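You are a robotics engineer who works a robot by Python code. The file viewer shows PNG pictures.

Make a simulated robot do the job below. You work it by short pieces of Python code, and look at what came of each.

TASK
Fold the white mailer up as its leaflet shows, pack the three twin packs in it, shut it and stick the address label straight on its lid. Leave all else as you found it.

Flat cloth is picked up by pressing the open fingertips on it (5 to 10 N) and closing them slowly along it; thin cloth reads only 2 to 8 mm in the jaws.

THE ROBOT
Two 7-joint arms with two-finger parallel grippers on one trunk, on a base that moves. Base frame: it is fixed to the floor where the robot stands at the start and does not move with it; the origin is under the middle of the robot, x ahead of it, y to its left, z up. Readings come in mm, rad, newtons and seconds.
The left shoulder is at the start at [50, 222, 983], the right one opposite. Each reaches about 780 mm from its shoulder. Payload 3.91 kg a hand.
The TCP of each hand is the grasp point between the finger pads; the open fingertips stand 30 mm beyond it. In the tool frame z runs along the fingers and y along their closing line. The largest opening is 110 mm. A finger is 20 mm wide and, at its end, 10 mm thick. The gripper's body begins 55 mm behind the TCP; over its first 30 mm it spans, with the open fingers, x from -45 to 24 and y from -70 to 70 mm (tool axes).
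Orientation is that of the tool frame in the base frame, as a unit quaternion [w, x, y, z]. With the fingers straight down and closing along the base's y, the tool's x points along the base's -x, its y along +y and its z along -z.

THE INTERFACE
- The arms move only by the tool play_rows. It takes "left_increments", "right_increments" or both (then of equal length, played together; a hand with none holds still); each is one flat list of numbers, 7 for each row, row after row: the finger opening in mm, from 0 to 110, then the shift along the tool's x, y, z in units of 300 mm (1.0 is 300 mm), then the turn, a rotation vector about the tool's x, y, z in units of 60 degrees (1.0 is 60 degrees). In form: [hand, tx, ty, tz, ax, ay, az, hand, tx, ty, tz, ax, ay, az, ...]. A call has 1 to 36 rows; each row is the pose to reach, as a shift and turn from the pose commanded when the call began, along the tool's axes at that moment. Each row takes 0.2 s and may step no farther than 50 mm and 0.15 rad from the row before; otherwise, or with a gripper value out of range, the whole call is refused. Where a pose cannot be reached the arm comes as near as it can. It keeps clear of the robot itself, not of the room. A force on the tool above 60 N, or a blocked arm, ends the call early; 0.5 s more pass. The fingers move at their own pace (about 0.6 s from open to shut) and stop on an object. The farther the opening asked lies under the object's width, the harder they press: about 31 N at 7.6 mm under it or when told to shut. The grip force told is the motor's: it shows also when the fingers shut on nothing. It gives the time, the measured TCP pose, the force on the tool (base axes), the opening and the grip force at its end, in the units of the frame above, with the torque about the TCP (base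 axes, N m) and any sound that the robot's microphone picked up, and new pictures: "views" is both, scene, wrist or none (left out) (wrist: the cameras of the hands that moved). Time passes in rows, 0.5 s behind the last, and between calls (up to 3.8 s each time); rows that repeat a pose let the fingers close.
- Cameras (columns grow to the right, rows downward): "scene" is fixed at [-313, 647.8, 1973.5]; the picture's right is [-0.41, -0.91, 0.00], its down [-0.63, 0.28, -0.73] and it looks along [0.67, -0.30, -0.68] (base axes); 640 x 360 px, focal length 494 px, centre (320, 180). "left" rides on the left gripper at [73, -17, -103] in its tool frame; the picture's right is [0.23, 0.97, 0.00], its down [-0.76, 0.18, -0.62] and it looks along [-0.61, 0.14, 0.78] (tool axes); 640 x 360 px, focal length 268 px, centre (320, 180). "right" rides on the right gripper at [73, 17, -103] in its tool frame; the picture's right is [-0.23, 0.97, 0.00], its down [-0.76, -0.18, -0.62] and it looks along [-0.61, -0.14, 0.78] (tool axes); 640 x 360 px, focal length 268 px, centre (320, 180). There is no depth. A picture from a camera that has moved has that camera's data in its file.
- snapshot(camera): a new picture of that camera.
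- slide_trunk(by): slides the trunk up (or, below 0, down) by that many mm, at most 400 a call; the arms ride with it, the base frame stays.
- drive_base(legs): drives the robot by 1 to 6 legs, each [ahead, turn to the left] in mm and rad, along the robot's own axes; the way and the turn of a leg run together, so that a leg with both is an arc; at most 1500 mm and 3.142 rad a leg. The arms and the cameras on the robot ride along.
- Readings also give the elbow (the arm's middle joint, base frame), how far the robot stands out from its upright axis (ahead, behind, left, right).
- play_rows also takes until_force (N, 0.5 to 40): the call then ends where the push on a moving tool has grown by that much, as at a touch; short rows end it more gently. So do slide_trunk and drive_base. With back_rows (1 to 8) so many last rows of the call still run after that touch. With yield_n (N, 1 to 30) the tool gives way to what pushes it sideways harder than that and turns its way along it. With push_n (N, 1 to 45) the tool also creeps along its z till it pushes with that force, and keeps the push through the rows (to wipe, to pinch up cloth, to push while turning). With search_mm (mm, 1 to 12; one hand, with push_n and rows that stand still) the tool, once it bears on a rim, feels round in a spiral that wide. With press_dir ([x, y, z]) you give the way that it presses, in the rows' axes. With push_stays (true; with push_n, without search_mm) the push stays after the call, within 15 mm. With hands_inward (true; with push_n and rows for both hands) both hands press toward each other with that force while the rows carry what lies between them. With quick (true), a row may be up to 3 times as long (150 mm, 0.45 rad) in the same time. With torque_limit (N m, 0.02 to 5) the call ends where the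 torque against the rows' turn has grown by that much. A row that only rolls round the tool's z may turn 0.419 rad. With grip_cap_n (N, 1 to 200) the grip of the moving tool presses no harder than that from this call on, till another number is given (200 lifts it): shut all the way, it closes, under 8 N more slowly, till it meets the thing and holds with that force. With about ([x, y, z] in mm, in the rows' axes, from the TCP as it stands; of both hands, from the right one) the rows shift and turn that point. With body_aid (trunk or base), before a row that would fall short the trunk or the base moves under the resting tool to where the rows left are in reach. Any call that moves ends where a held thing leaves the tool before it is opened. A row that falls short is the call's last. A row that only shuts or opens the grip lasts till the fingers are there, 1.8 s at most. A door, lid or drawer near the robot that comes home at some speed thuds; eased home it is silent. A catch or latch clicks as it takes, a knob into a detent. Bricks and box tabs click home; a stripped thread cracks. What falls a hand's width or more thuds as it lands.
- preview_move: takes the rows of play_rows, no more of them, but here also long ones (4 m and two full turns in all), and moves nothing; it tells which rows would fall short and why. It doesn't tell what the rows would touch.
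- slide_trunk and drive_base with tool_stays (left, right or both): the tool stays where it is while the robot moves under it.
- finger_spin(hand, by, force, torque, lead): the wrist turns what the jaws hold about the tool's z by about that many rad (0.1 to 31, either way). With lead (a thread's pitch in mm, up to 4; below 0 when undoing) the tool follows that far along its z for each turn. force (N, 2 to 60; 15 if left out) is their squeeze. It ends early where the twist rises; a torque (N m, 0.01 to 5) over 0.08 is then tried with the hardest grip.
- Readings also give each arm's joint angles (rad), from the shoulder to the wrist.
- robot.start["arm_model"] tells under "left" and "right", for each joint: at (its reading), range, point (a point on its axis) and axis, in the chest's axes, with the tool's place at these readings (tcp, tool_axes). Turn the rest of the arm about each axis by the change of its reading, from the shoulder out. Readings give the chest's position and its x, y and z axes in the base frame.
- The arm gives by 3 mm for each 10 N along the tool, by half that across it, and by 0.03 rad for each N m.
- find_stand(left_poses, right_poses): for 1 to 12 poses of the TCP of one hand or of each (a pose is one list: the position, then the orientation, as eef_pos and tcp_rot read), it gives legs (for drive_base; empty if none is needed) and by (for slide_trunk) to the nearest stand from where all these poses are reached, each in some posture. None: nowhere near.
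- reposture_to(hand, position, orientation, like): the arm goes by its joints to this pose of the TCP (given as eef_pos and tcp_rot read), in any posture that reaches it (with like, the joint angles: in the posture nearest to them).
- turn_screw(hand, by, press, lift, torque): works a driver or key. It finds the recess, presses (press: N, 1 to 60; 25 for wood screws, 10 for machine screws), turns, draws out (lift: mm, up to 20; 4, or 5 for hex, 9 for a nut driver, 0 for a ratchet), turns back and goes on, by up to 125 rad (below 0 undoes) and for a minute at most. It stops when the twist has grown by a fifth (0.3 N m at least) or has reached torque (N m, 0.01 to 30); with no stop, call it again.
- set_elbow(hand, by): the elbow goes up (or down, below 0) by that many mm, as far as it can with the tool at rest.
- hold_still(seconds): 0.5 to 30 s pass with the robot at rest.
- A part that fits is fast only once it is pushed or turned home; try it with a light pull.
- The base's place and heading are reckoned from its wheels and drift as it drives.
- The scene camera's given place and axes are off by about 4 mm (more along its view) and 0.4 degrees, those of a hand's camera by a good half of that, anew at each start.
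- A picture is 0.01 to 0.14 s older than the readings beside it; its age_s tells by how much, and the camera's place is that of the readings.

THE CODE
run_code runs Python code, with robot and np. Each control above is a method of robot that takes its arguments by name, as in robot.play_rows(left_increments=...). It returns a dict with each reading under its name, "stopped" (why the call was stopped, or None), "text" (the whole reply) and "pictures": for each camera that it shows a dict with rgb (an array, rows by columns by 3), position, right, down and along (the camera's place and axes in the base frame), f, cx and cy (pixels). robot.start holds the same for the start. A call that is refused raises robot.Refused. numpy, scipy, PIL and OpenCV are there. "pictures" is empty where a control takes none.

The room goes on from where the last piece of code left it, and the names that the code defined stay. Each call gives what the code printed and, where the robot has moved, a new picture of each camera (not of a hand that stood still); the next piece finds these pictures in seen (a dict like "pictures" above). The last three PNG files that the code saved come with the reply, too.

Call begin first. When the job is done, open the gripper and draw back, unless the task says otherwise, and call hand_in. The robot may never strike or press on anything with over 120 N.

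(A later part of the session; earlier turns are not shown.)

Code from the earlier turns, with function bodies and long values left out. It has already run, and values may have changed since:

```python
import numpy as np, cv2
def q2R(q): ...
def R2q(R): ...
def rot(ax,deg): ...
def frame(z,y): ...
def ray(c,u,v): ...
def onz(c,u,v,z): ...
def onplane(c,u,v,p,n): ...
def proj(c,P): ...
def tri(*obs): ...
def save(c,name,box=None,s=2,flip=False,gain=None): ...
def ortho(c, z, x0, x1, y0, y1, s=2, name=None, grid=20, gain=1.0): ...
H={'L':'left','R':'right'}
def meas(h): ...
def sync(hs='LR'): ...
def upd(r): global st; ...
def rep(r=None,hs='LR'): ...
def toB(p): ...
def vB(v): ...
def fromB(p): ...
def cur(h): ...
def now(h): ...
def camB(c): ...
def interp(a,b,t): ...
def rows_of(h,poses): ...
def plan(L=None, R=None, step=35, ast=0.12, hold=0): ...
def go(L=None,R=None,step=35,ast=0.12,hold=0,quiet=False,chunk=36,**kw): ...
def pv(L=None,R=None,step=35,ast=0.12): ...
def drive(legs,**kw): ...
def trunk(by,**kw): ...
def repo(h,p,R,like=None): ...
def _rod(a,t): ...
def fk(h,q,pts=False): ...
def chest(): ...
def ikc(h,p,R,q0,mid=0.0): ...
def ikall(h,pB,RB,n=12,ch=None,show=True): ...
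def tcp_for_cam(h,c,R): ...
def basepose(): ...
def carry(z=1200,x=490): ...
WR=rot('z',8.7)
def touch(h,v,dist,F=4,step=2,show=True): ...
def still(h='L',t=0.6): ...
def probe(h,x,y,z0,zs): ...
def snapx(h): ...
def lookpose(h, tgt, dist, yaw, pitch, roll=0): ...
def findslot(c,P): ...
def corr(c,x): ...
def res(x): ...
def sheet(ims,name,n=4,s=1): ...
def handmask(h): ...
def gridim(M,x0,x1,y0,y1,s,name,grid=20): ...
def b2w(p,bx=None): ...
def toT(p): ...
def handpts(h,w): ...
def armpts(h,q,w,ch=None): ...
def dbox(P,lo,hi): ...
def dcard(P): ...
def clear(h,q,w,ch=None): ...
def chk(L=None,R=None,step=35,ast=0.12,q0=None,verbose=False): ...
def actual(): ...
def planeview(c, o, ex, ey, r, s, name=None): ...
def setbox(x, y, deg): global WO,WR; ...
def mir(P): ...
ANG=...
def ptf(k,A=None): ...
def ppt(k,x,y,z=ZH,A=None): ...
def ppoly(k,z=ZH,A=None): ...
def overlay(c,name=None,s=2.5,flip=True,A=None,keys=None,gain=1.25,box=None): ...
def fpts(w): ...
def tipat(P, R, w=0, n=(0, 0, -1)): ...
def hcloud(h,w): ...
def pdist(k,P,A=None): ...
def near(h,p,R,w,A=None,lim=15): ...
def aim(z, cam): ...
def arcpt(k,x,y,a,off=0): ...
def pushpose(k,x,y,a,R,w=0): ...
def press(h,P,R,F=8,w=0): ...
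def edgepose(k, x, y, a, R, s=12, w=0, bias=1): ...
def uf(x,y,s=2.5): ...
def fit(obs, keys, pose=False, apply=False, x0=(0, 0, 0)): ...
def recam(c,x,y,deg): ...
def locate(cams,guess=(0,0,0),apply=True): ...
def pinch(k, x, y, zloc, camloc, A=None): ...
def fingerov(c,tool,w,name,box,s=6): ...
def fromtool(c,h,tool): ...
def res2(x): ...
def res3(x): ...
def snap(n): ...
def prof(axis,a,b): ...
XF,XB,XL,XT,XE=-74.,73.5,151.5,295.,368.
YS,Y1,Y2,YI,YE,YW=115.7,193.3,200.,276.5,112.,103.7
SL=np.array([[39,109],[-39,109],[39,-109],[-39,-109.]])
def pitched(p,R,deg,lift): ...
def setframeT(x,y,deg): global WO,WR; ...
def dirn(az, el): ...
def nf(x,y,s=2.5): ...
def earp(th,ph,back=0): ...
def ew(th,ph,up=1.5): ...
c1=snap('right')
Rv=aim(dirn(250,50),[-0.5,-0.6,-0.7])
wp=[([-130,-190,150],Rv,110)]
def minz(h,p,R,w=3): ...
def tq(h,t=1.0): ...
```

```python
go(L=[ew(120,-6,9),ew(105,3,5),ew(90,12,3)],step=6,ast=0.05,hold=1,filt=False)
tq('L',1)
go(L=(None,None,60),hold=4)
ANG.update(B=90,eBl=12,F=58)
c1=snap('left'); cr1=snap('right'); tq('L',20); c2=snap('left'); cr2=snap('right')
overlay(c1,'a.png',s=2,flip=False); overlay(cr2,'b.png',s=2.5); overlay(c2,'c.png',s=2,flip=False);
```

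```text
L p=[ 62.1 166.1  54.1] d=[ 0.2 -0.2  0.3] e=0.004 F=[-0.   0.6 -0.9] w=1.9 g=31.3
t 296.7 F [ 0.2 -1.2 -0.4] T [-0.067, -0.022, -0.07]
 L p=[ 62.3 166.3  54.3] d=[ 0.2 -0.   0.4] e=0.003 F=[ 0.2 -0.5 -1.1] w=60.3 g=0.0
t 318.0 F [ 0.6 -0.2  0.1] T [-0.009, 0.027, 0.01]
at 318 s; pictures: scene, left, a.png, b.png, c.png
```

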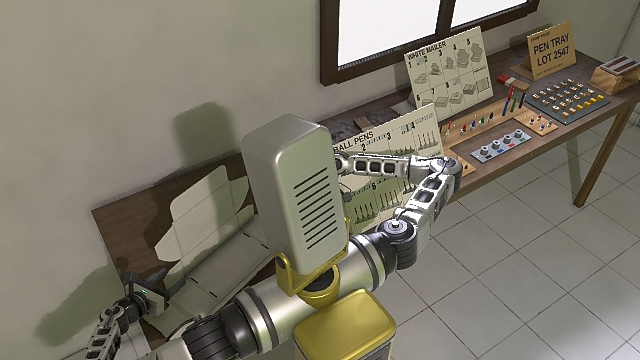

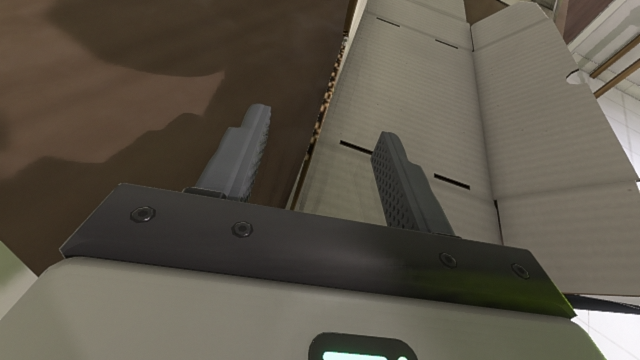

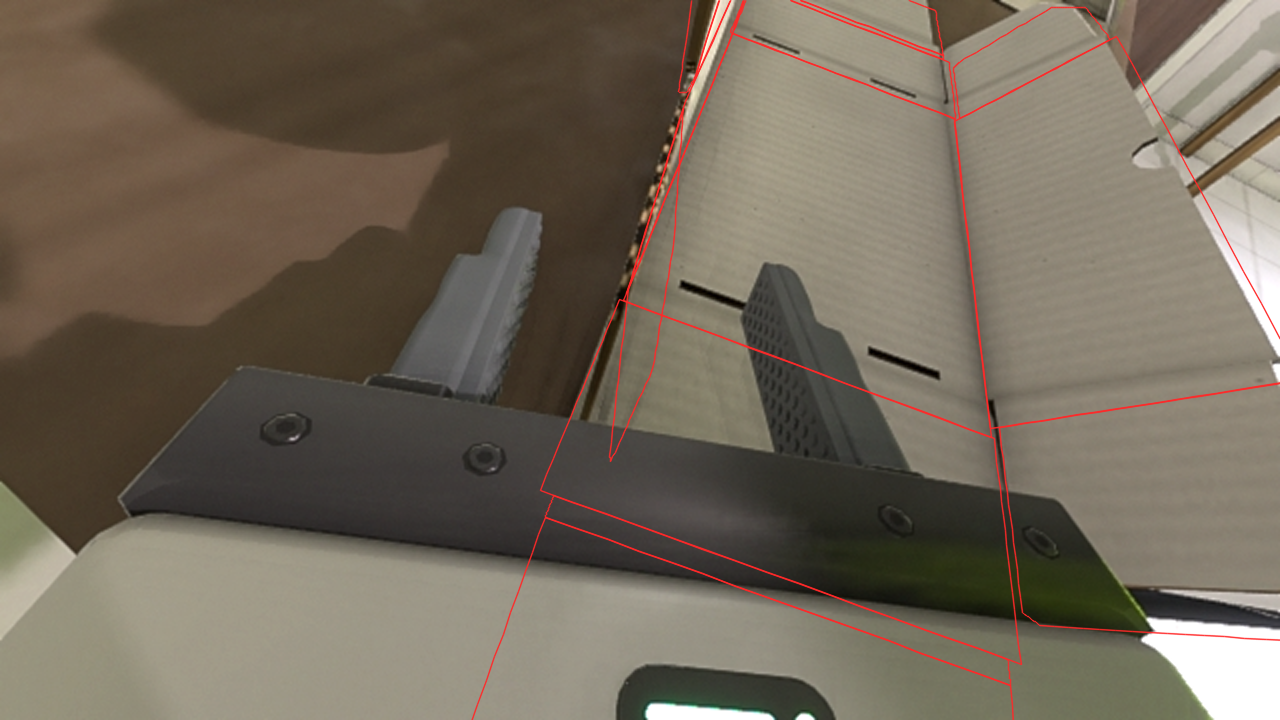

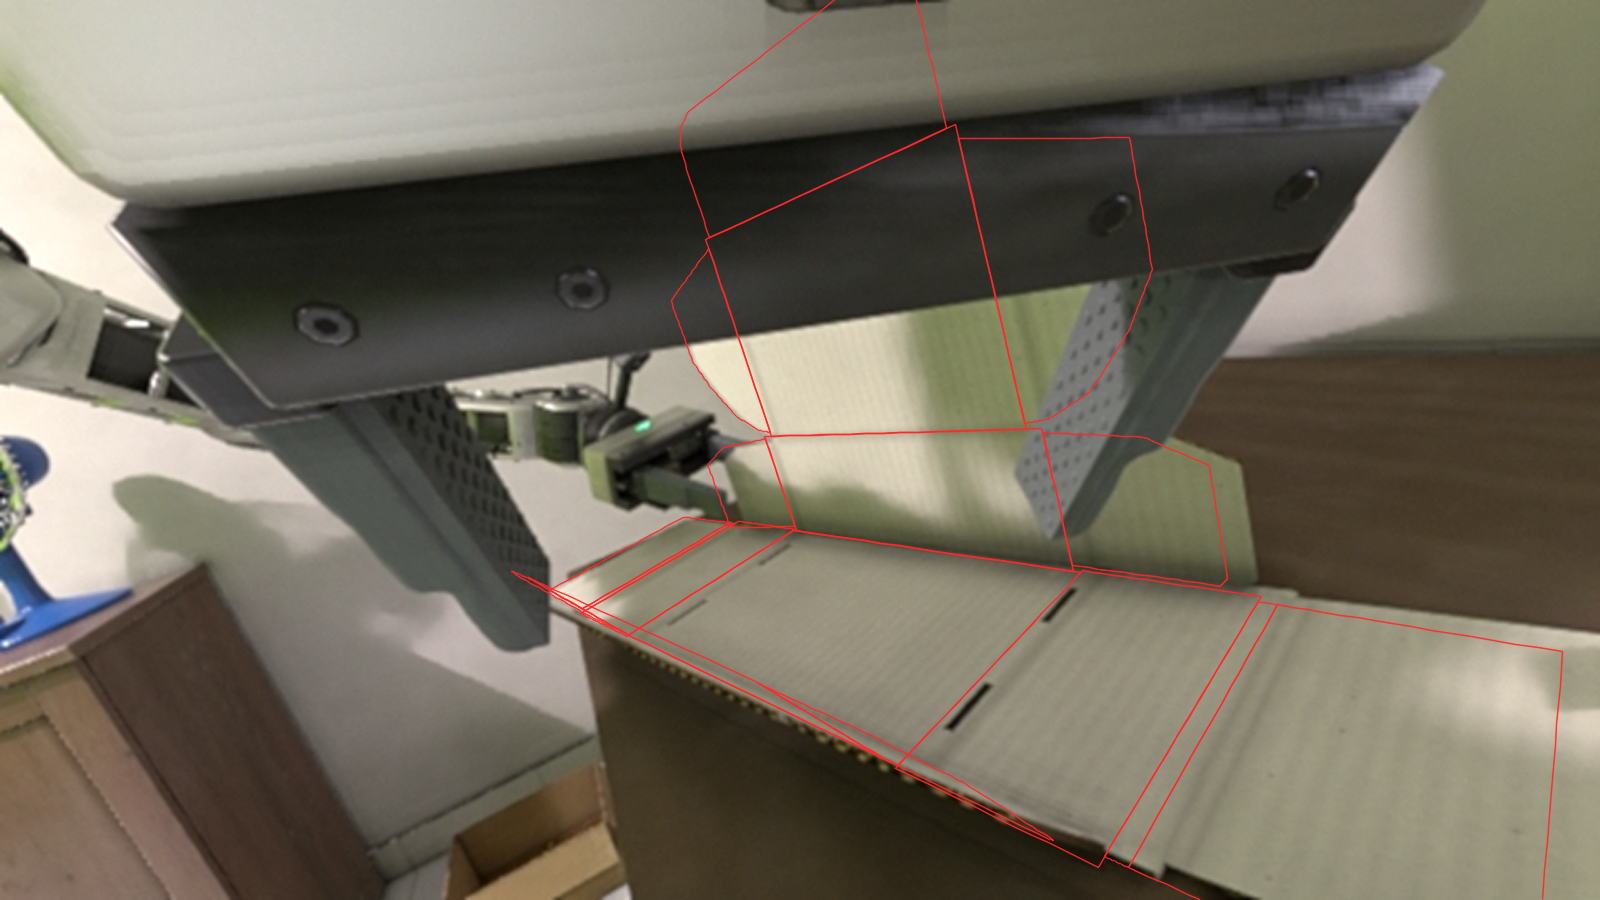

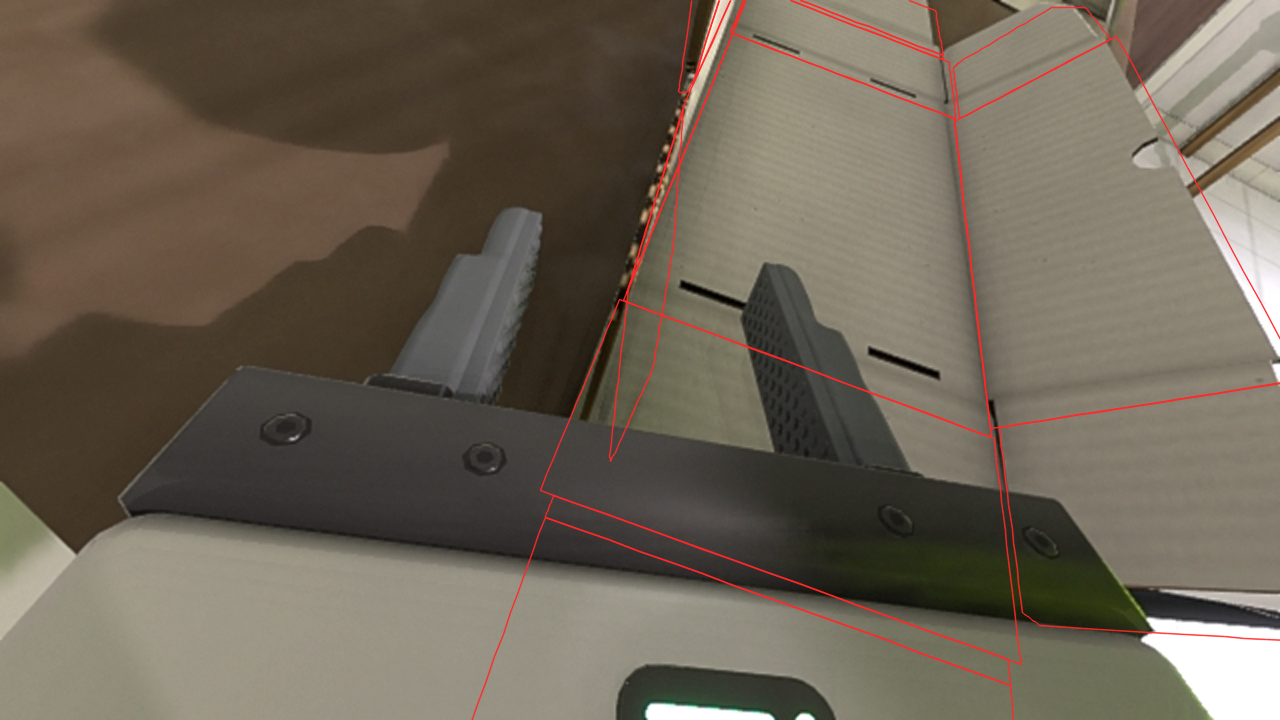

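```python
p,R=cur('L'); go(L=(p-R[:,2]*70,R,110),step=20,quiet=True)
Rv=aim(dirn(95,40),[0,0,1])
wp=[([0,150,130],Rv,110)]
chk(L=wp); go(L=wp,hold=1)
cl=snap('left'); bx=locate([cl],guess=(0,-8,0))
ANG.update(B=90,eBl=5,F=52)
cl=snap('left'); overlay(cl,'a.png',s=2.5,flip=False);
```

```text
4 rows {'Lmg': (0.44, 3)}
  q L [0.86, 1.26, -1.11, 2.07, -1.39, 0.7, -0.62]
 L p=[  0.2 150.5 129.7] d=[ 0.2  0.4 -0.2] e=0.004 F=[ 0.8  0.2 -0.5] w=109.8 g=0.1
few [] []
at 321 s; pictures: scene, left, a.png
```

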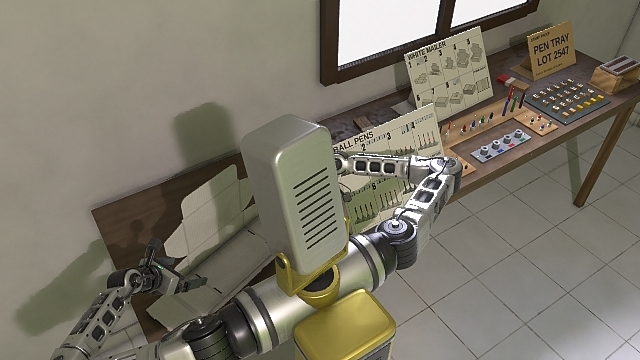

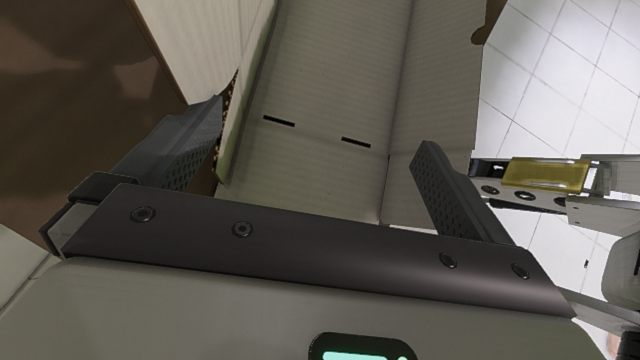

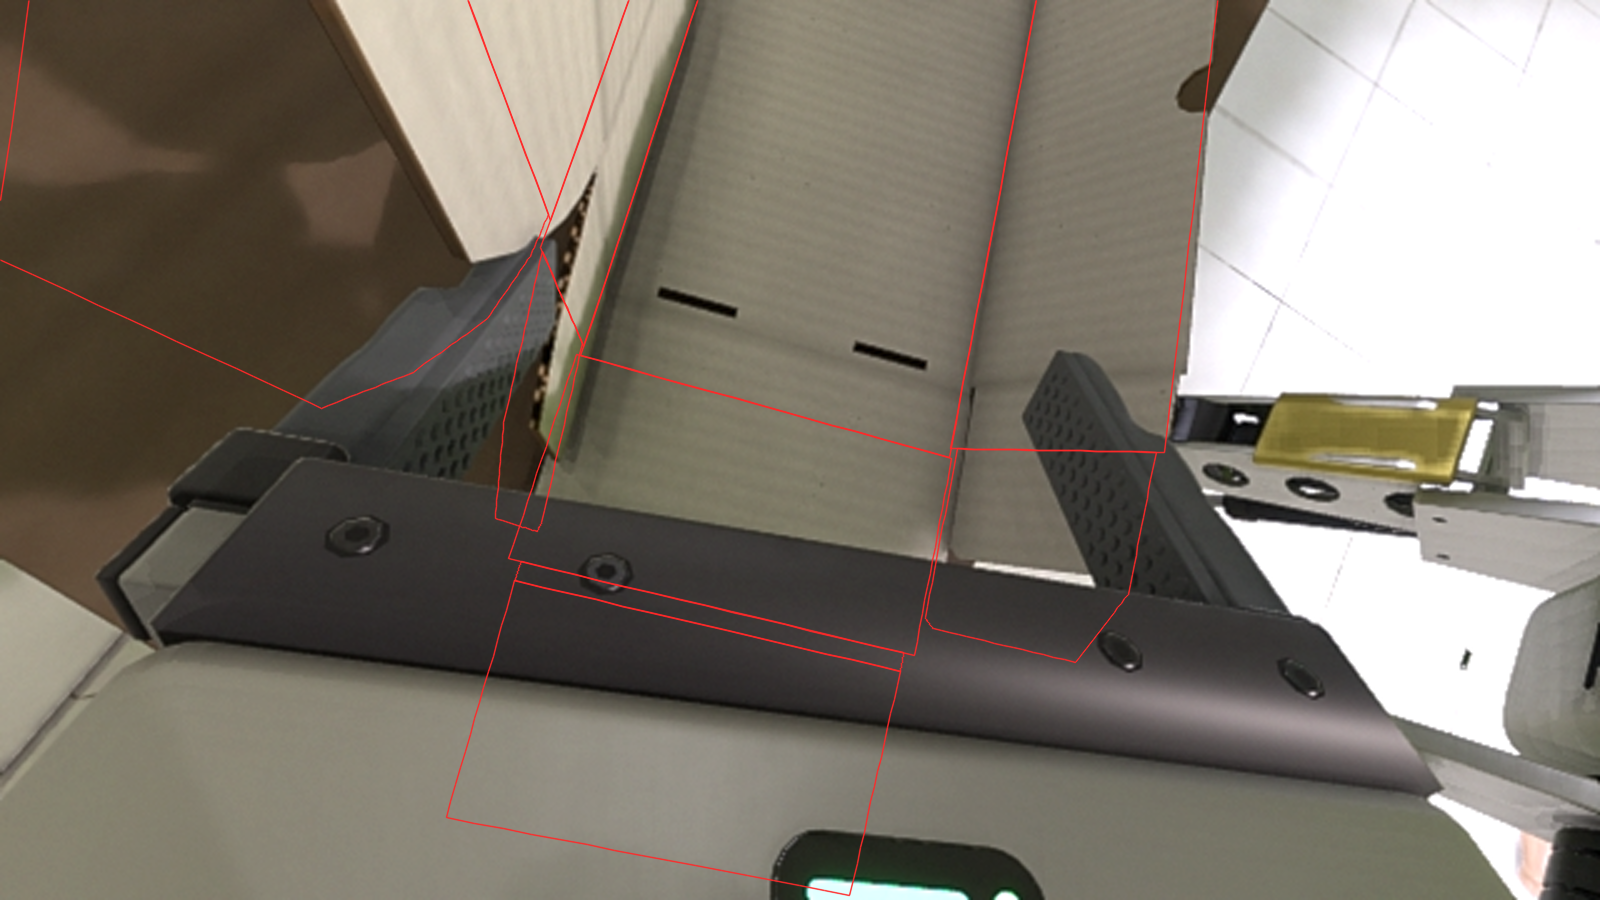

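```python
lib8=r'''
_chk=chk if '_chk' not in globals() else _chk
def sweep(L=None,R=None,lim=12,A=None):
    out=plan(L,R,12,0.08); res={}
    for h in out:
        for i,(p,Rr,w) in enumerate(out[h]):
            for k,v in near(h,toB(p),WR.T@Rr,w,A,lim).items():
                k=h+' '+k
                if k not in res or v<res[k][0]: res[k]=(v,round(i/max(1,len(out[h])-1),2))
    print('  box:',res); return res
def chk(L=None,R=None,A=None,**kw):
    m=_chk(L,R,**kw); m['box']=sweep(L,R,A=A); return m
def safe(L=None,R=None,minb=4,hold=1,**kw):
    m=chk(L,R)
    bad=[k for k,v in m['box'].items() if v[0]<minb]+[k for k,v in m.items() if k!='box' and (('card' in k or 'disp' in k or 'wall' in k) and v[0]<20 or k[1:]=='table' and v[0]<2 or k[1:]=='tableF' and v[0]<0 or k=='LR' and v[0]<5)]
    if bad: raise RuntimeError('not safe: %s'%bad)
    out=plan(L,R); n=len(next(iter(out.values()))); idx=sorted(set(np.linspace(0,n-1,min(n,36)).round().astype(int)))
    r=robot.preview_move(**{H[h]+'_increments':rows_of(h,[out[h][i] for i in idx]) for h in out})
    if 'every row' not in r['text']: raise RuntimeError(r['text'])
    return go(L,R,hold=hold,**kw)
def findbox(cams,rng=25,apply=True):
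    best=None
    for dx in range(-rng,rng+1,12):
        for dy in range(-rng,rng+1,8):
            n=[(s_,findslot(recam(c,dx,dy,0),np.array([*s_,3]))) for c in cams for s_ in SL]
            n=[(s_,f) for s_,f in n if f is not None]
            if len(n)>=2 and (best is None or len(n)>best[0]): best=(len(n),np.mean([f[:2]+[dx,dy]-s_ for s_,f in n],0))
    if best is None: print('no slots'); return None
    g=locate(cams,(*best[1],0),False)
    return locate(cams,g if g is not None else (*best[1],0),apply)
'''
open('lib8.py','w').write(lib8); exec(lib8)
p,R=cur('L'); go(L=(p+[-10,70,0],R,110),step=15,hold=1)
go(L=([-20,200,150],aim(dirn(100,30),[0,0,1]),110),hold=1)
cl=snap('left'); findbox([cl,snap('right')])
cl=snap('left'); overlay(cl,'a.png',s=2.5,flip=False);
```

```text
L p=[-10.9 222.  130.9] d=[-0.7  1.3  0.7] e=0.002 F=[-1.7  0.3  0. ] w=109.8 g=0.2
 L p=[-20.1 198.6 147.6] d=[-0.1 -0.9 -1.7] e=0.004 F=[-0.  -0.5  0.3] w=109.8 g=0.0
box [-0.31, -26.84, 0.29] n 4 res 2.1
box [-0.31, -26.84, 0.29] n 4 res 2.1
box in table frame [-25.5  20.9   0. ] 18.68
at 323 s; pictures: scene, left, a.png
```

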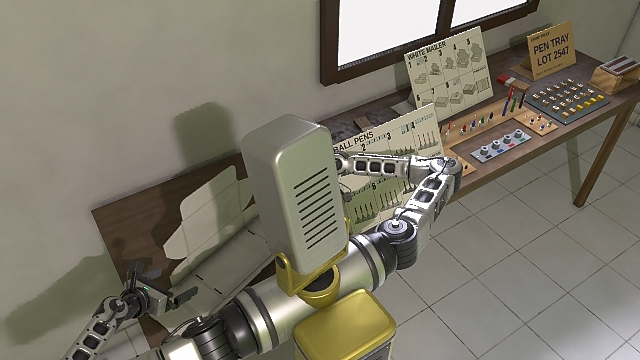

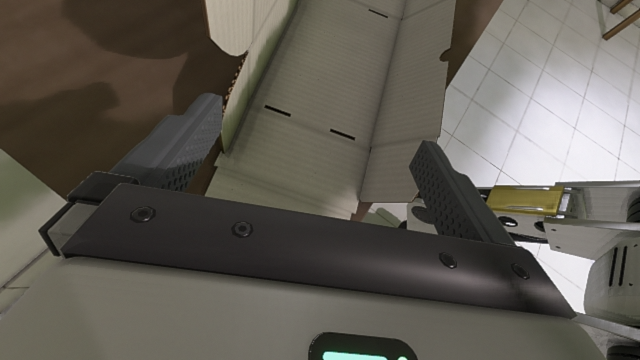

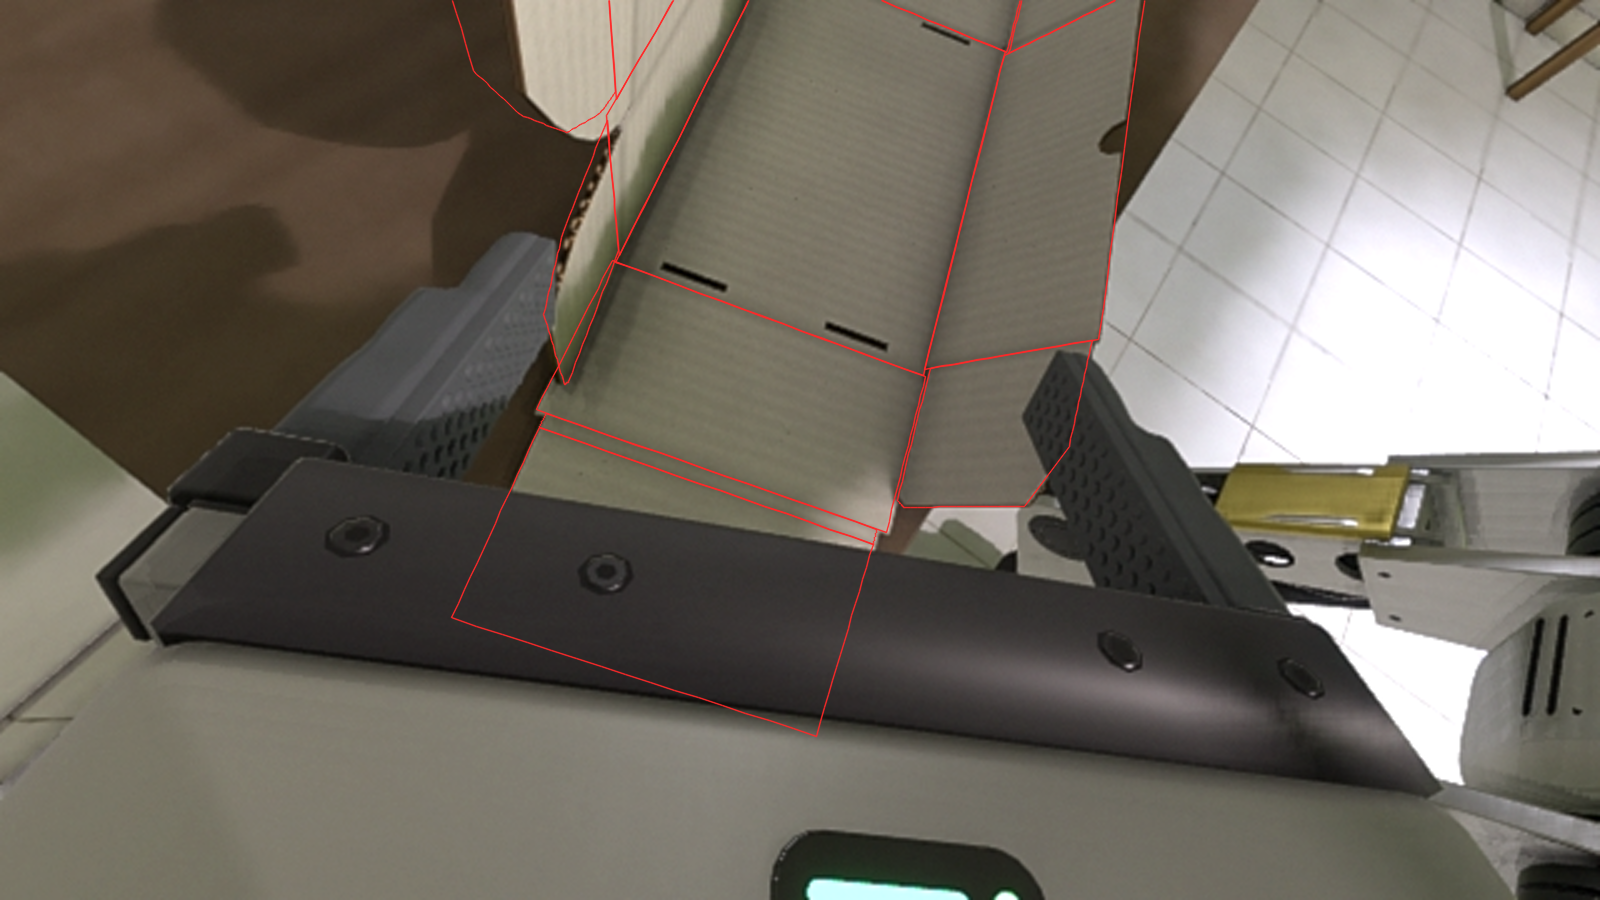

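```python
ANG.update(B=91.5,lid=5,eBl=5,F=52,eFl=0)
def earF(th,ph,back=0,beta=35,up=0,w=0):
    A={**ANG,'F':th,'eFl':ph}; b=np.radians(beta); z=np.array([np.sin(b),-np.cos(b),0])
    tip=np.array([XF-41,YE+22,0]); P=tip-z*(30+back)
    p,R=pinch('eFl',P[0],P[1],z,[-1,0,0],A); return (p+[0,0,up],R,w)
def minz(h,p,R,w=3):
    C=hcloud(h,w)[:,:3]; C=np.vstack([C,[(x,y,z) for x in (-24,24) for y in (-70,70) for z in (-55,-85)]]); return (C@R.T+p)[:,2].min().round()
sch=[(52,0,0,35,0),(70,0,0,35,1),(90,0,0,35,2),(110,0,0,35,2),(120,0,0,35,3),(130,-2,0,35,4)]
for s_ in sch:
    w=earF(*s_); print(s_,w[0],minz('L',*w),near('L',*w,{**ANG,'F':s_[0],'eFl':s_[1]},15))
pre=[(earF(52,0,70)[0]+[0,10,30],earF(52,0)[1],30),earF(52,0,60,w=26)]
chk(L=pre); _chk(L=pre+[earF(*s_) for s_ in sch]); pv(L=pre+[earF(*s_) for s_ in sch]);
```

```text
(52, 0, 0, 35, 0) [-109.8  158.6   47.4] 14.0 {'F:f': 15, 'eFl:f': -1}
(70, 0, 0, 35, 1) [-93.9 158.6  57.2] 30.0 {'F:f': 15, 'eFl:f': -1}
(90, 0, 0, 35, 2) [-74.  158.6  61.7] 36.0 {'F:f': 15, 'eFl:f': -2}
(110, 0, 0, 35, 2) [-54.1 158.6  58.2] 31.0 {'F:f': 15, 'eFl:f': -1}
(120, 0, 0, 35, 3) [-44.9 158.6  54.9] 28.0 {'F:f': 15, 'eFl:f': 0, 'Wl:BODY': 4}
(130, -2, 0, 35, 4) [-37.8 158.5  51.1] 17.0 {'eFl:f': 1, 'Wl:BODY': 3}
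8 rows {'Lik': (-18.0, 5), 'Lmg': (0.03, 3), 'LtableF': (58.0, 7)}
  q L [-0.47, 1.43, -0.5, 2.47, -0.71, -0.25, -2.42]
  box: {}
23 rows {'Lik': (-18.0, 5), 'Lmg': (0.03, 3), 'LtableF': (21.0, 9), 'Ltable': (4.0, 22)}
  q L [1.62, 0.92, -2.4, 1.71, 0.05, 0.73, -1.43]
23 rows: left hand would fall short: row 5, 6, 7, 8, 9, 10, 11, 12, 13, 14, 15, 18, 19, 20, 21, 22, 23 (row 5: joint 4 at its end (1 is at the shoulder); short by 8.0 mm and 0.035 rad; another posture of the arm reaches the last pose; with body_aid the robot looks for a place from which the rows are in reach)
at 323 s; pictures: scene
```

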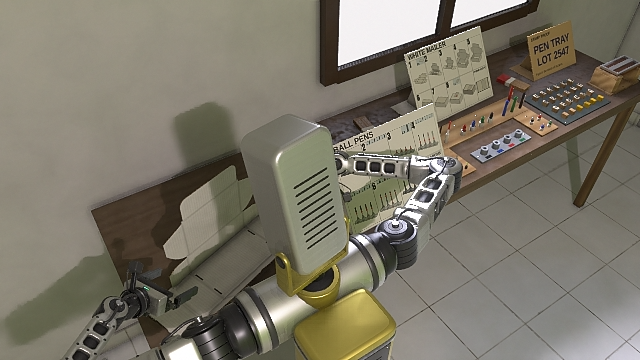

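```python
safe(L=[([-10,330,200],aim(dirn(100,45),[0,0,1]),0)])
pP,RP=pinch('F',XF-62,-30,[1,0,0],[0,-1,0])
wp=[(pP-RP[:,2]*75+[0,-30,20],RP,40),(pP-RP[:,2]*65,RP,36)]
safe(R=wp)
go(R=[(pP,RP,30)],step=15,hold=1)
go(R=[(pP,RP,0)],hold=5)
# stand the wall more upright for carrying
pP2,RP2=pinch('F',XF-62,-30,[1,0,0],[0,-1,0],{**ANG,'F':75})
pm,Rm=pinch('F',XF-62,-30,[1,0,0],[0,-1,0],{**ANG,'F':63})
go(R=[(pm+[0,0,1],Rm,0),(pP2+[0,0,2],RP2,0)],step=5,ast=0.05,hold=1)
ANG['F']=75
setframeT(-45,125,0)
_chk(R=(pP2+[0,0,3],RP2,0)); pv(R=(pP2+[0,0,3],RP2,0));
```

```text
4 rows {'Lmg': (0.33, 0)}
  q L [0.84, 1.81, -1.0, 2.11, -0.84, 0.85, -1.04]
  box: {}
 L p=[-10.3 329.7 200. ] d=[-0.2 -0.2  0. ] e=0.003 F=[0.1 0.2 1.4] w=0.0 g=21.8
12 rows {'Rik': (-18.0, 9), 'Rmg': (0.03, 7), 'Rcard': (59.0, 0)}
  q R [-0.09, -0.03, -0.57, 2.47, -0.21, -1.75, -1.47]
  box: {}
Traceback (most recent call last):
  File "code61", line 5, in <module>
    safe(R=wp)
    ~~~~^^^^^^
RuntimeError: right hand would fall short: row 9, 10 (row 9: joint 4 at its end (1 is at the shoulder); short by 4.0 mm and 0.035 rad; another posture of the arm reaches the last pose; with body_aid the robot looks for a place from which the rows are in reach)
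at 324 s; pictures: scene, left
```

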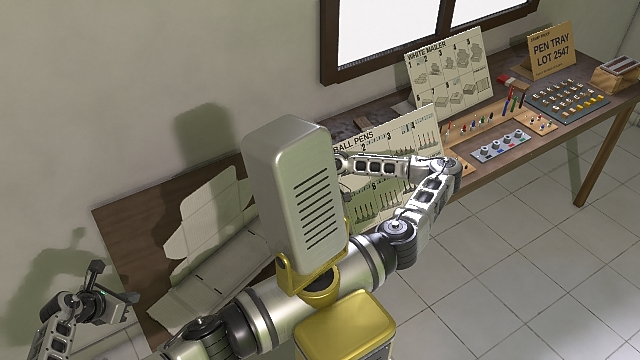

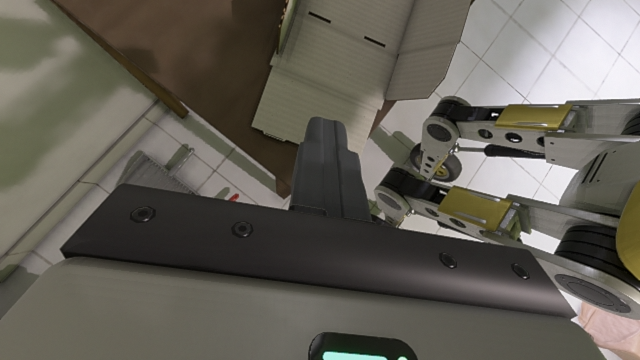

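```python
pP,RP=pinch('F',XF-62,28,[1,0,0],[0,-1,0])
wp=[(pP+[0,-40,85],RP,40),(pP-RP[:,2]*60,RP,36)]
safe(R=wp)
go(R=[(pP,RP,30)],step=15,hold=1)
go(R=[(pP,RP,0)],hold=5)
pP2,RP2=pinch('F',XF-62,28,[1,0,0],[0,-1,0],{**ANG,'F':75})
pm,Rm=pinch('F',XF-62,28,[1,0,0],[0,-1,0],{**ANG,'F':63})
go(R=[(pm+[0,0,1],Rm,0),(pP2+[0,0,2],RP2,0)],step=5,ast=0.05,hold=1)
ANG['F']=75
setframeT(-45,125,0)
_chk(R=(pP2+[0,0,3],RP2,0)); pv(R=(pP2+[0,0,3],RP2,0)); print(cur('L')[0])
```

```text
12 rows {'Rmg': (0.13, 11), 'RtableF': (57.0, 11)}
  q R [1.32, 0.36, -1.82, 2.38, 0.51, -1.62, 0.16]
  box: {}
 R p=[-148.9   28.9   98.1] d=[0.1 0.6 0.3] e=0.003 F=[-0.5  0.1  0.6] w=35.5 g=0.1
 R p=[-111.6   29.2   50.3] d=[ 0.4  0.9 -0. ] e=0.002 F=[ 0.  -0.1 -0.4] w=29.8 g=0.0
 R p=[-111.4   28.9   50.2] d=[ 0.5  0.6 -0.1] e=0.003 F=[-0.1  0.3  0.2] w=2.7 g=23.6
 R p=[-89.9  29.   62.9] d=[ 0.1  0.7 -0.3] e=0.003 F=[ 0.3 -0.3  0.9] w=2.8 g=18.5
4 rows {'Rmg': (0.2, 3), 'RtableF': (32.0, 0)}
  q R [1.31, -0.2, -1.66, 1.49, 1.06, -1.55, 0.14]
4 rows: every row is in reach
[-95.8 205.2 200. ]
at 332 s; pictures: scene, right
```

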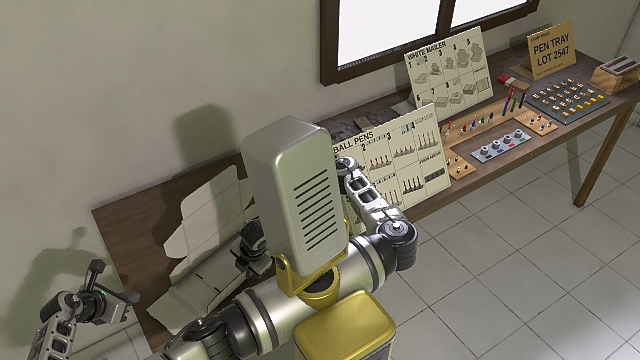

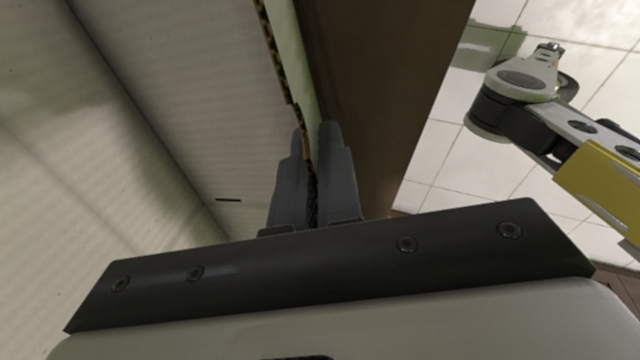

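```python
go(R=(pP2+[0,0,3],RP2,0),step=7,ast=0.04,hold=2)
Rp=aim(dirn(135,25),[0,0,1])
P0=tipat([40,70,210],Rp,0,[1,0,0]); P1=tipat([165,70,185],Rp,0,[1,0,0])
safe(L=[(P0+[-40,60,0],Rp,0),(P0,Rp,0)])
_chk(L=(P1,Rp,0)); print(near('L',P1,Rp,0,{**ANG,'B':69,'lid':-7},20))
c0=snap('left'); overlay(c0,'a.png',s=2,flip=False);
```

```text
R p=[-89.1  27.1  64.8] d=[ 0.6 -0.6  0.3] e=0.005 F=[ 0.4 -0.2  0.5] w=2.8 g=19.2
7 rows {'Lmg': (0.31, 3), 'LR': (23.0, 6)}
  q L [0.94, 1.38, -1.04, 2.17, -1.66, 0.43, -0.06]
  box: {}
 L p=[ 10.2  88.2 222.7] d=[-0.3 -0.7  0. ] e=0.003 F=[-0.5  1.  -0.5] w=0.0 g=22.3
4 rows {'Lmg': (0.47, 0), 'LR': (16.0, 0)}
  q L [0.99, 0.97, -0.99, 1.62, -1.47, 0.58, -0.45]
{'lid:f': -1, 'T:f': 6, 'Wl:f': 15}
at 338 s; pictures: scene, right, left, a.png
```

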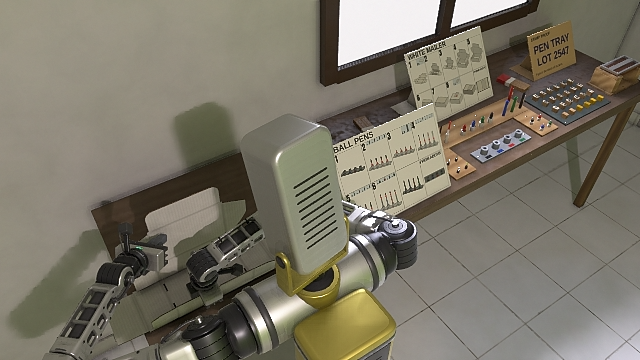

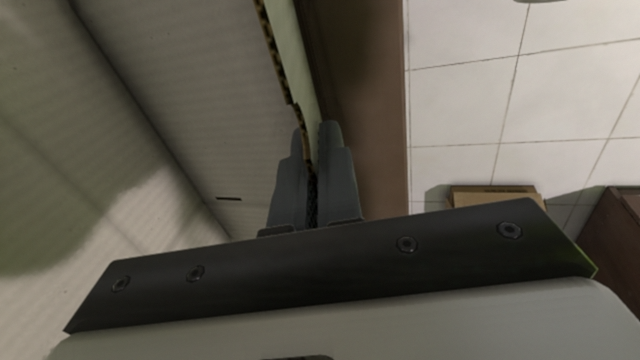

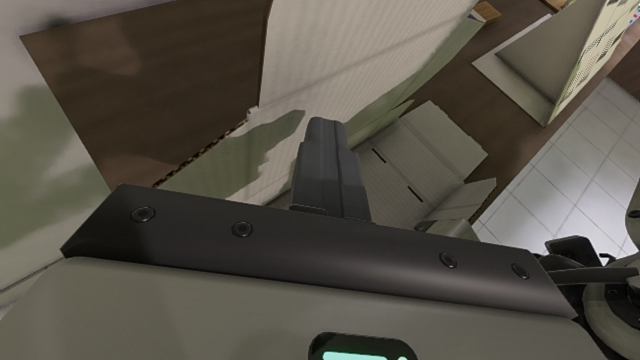

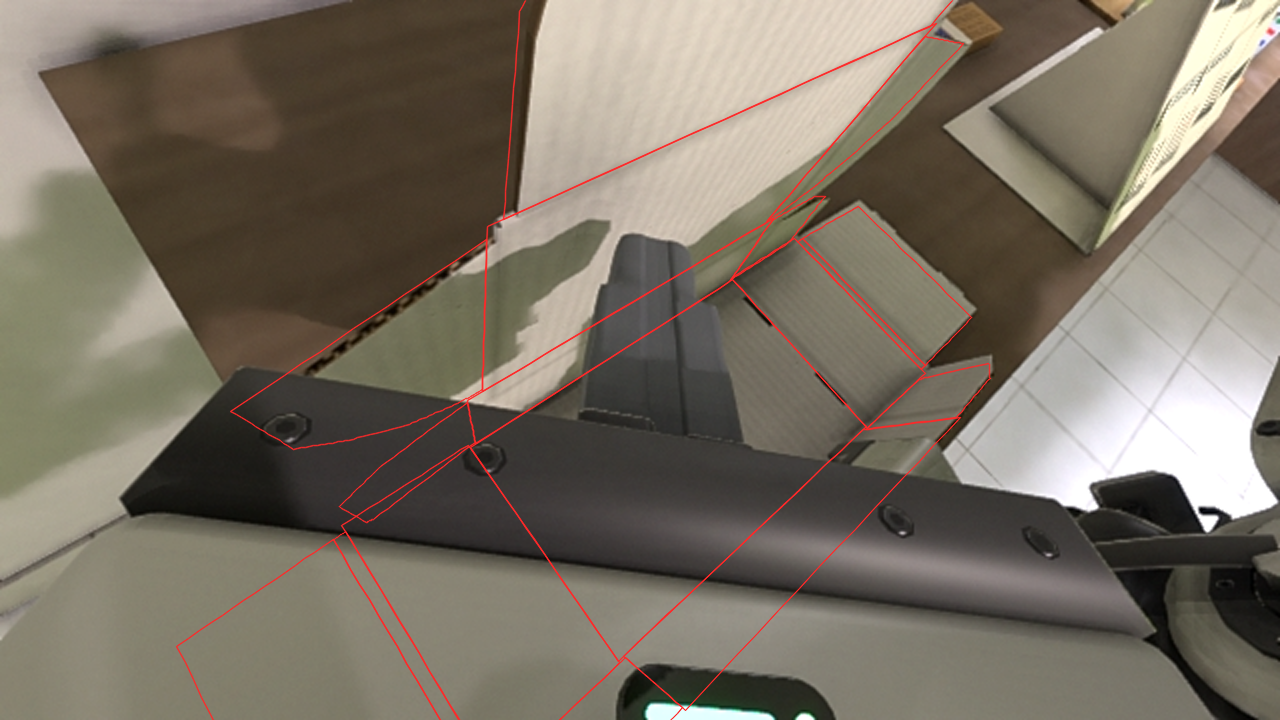

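```python
go(L=[(tipat([110,70,205],Rp,0,[1,0,0]),Rp,0),(P1,Rp,0)],step=8,hold=3); tq('L',1.5)
c1=snap('right')
go(L=[(P0+[0,20,0],Rp,0)],step=12,hold=1)
Rv=aim(dirn(110,20),[0,0,1])
ANG.update(B=80,lid=-7)
safe(L=[([0,260,170],Rv,110)])
cl=snap('left'); overlay(cl,'a.png',s=2.5,flip=False);
```

```text
L p=[136.1  89.  198.7] d=[ 0.3 -0.1  0.7] e=0.003 F=[-0.5  0.4  0.5] w=0.0 g=22.1
t 344.0 F [0.2 0.5 1. ] T [0.018, -0.013, 0.01]
 L p=[ 10.  110.1 221.3] d=[-0.5  0.6 -1. ] e=0.005 F=[-0.4 -0.4 -0.4] w=0.0 g=22.5
5 rows {'Lmg': (0.49, 0)}
  q L [0.58, 1.34, -0.73, 1.36, -0.48, 1.24, -1.64]
  box: {}
 L p=[  0.2 261.6 170.6] d=[0.1 1.1 0.4] e=0.001 F=[-0.6  0.4 -0.1] w=109.8 g=0.0
at 348 s; pictures: scene, left, a.png
```

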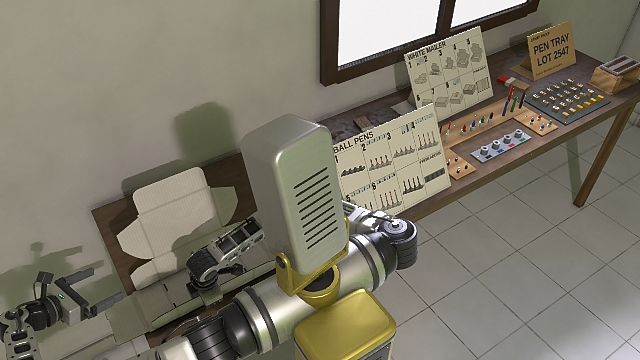

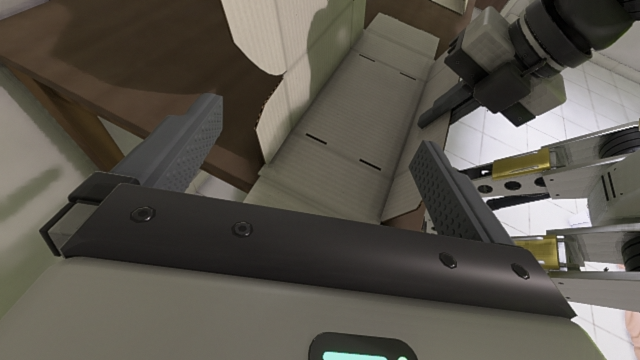

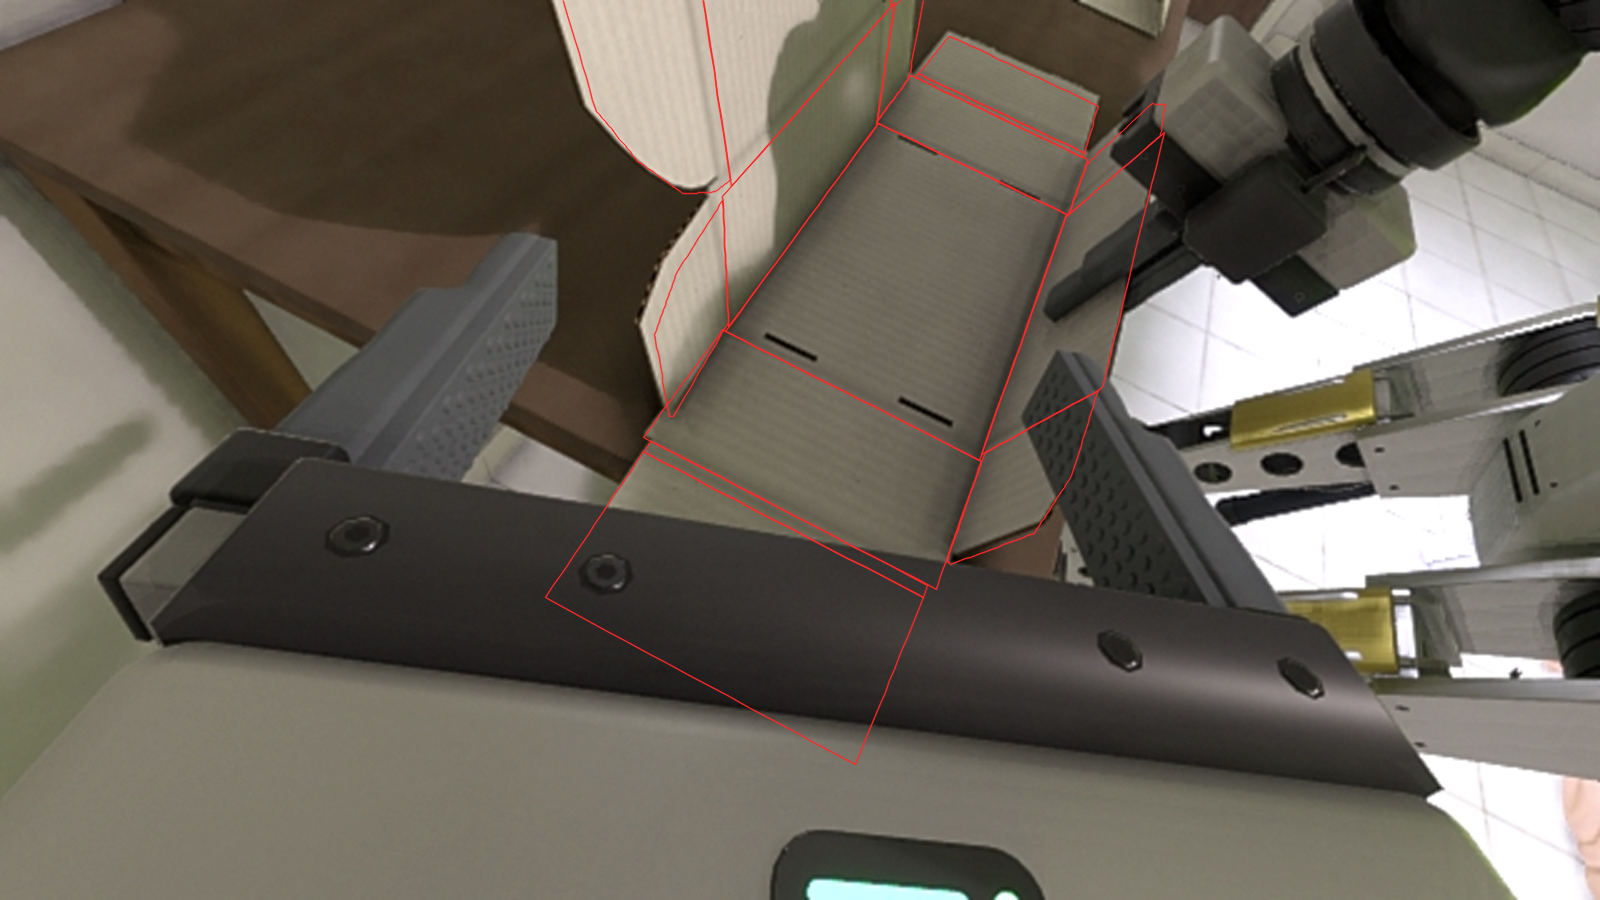

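```python
ANG.update(B=76,lid=-4,eBl=3)
pP3,RP3=pinch('F',XF-62,28,[1,0,0],[0,-1,0],{**ANG,'F':68})
go(R=(pP3+[0,0,1],RP3,0),step=5,ast=0.05,quiet=True)
go(R=(None,None,30),hold=3,quiet=True); ANG['F']=65
go(R=(pP3-RP3[:,2]*70,RP3,30),step=20,quiet=True)
Rv=aim(dirn(250,45),[0,0,1])
Rv=aim(dirn(250,60),[-0.3,-1,0])
safe(R=[([-100,-170,150],Rv,110)])
findbox([snap('left'),snap('right')],rng=8)
sch=[(65,0,0,28,0),(75,0,0,28,1),(90,0,0,28,2),(110,0,0,28,2),(120,0,0,28,4),(131,-2,0,28,6)]
for s_ in sch:
    w=earF(*s_); print(s_,w[0],minz('L',*w),near('L',*w,{**ANG,'F':s_[0],'eFl':s_[1]},15))
pre=[(earF(65,0,70,28)[0]+[0,10,30],earF(65,0,0,28)[1],30),earF(65,0,62,28,w=30)]
_chk(L=pre+[earF(*s_) for s_ in sch]); pv(L=pre+[earF(*s_) for s_ in sch]);
safe(L=pre)
overlay(snap('left'),'a.png',s=2.5,flip=False);
```

```text
6 rows {'Rmg': (0.23, 5)}
  q R [1.1, 0.78, -1.2, 2.28, 1.23, -1.29, 0.13]
  box: {}
 R p=[ -99.1 -171.5  149.7] d=[ 0.6 -1.  -0.2] e=0.002 F=[ 0.3 -0.2  0.6] w=109.8 g=0.0
box [0.87, -2.39, 0.08] n 6 res 2.1
box [0.86, -2.39, 0.08] n 6 res 2.1
box in table frame [-44.1 122.6   0. ] 0.08
(65, 0, 0, 28, 0) [-97.3 160.5  51.4] 26.0 {'eFl:f': -1}
(75, 0, 0, 28, 1) [-88.3 160.5  55.7] 31.0 {'eFl:f': -1}
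(90, 0, 0, 28, 2) [-74.  160.5  58.6] 36.0 {'eFl:f': -2}
(110, 0, 0, 28, 2) [-55.2 160.5  55.3] 30.0 {'eFl:f': -1}
(120, 0, 0, 28, 4) [-46.5 160.5  53.2] 22.0 {'eFl:f': 0}
(131, -2, 0, 28, 6) [-39.1 160.5  50.2] 9.0 {'eFl:f': 0, 'Il:BODY': 10}
21 rows {'Lmg': (0.41, 20), 'LtableF': (26.0, 20), 'Ltable': (26.0, 18)}
  q L [0.86, 0.95, -1.19, 1.11, -0.69, 1.59, -1.2]
21 rows: every row is in reach
7 rows {'Lmg': (0.47, 6), 'LtableF': (46.0, 6)}
  q L [0.31, 1.54, -0.94, 1.7, -0.29, 1.0, -2.53]
  box: {}
 L p=[-109.5  214.9   76.9] d=[ 0.  -0.2 -0.6] e=0.003 F=[-0.2  0.   0.2] w=29.9 g=0.0
at 355 s; pictures: scene, right, left, a.png
```

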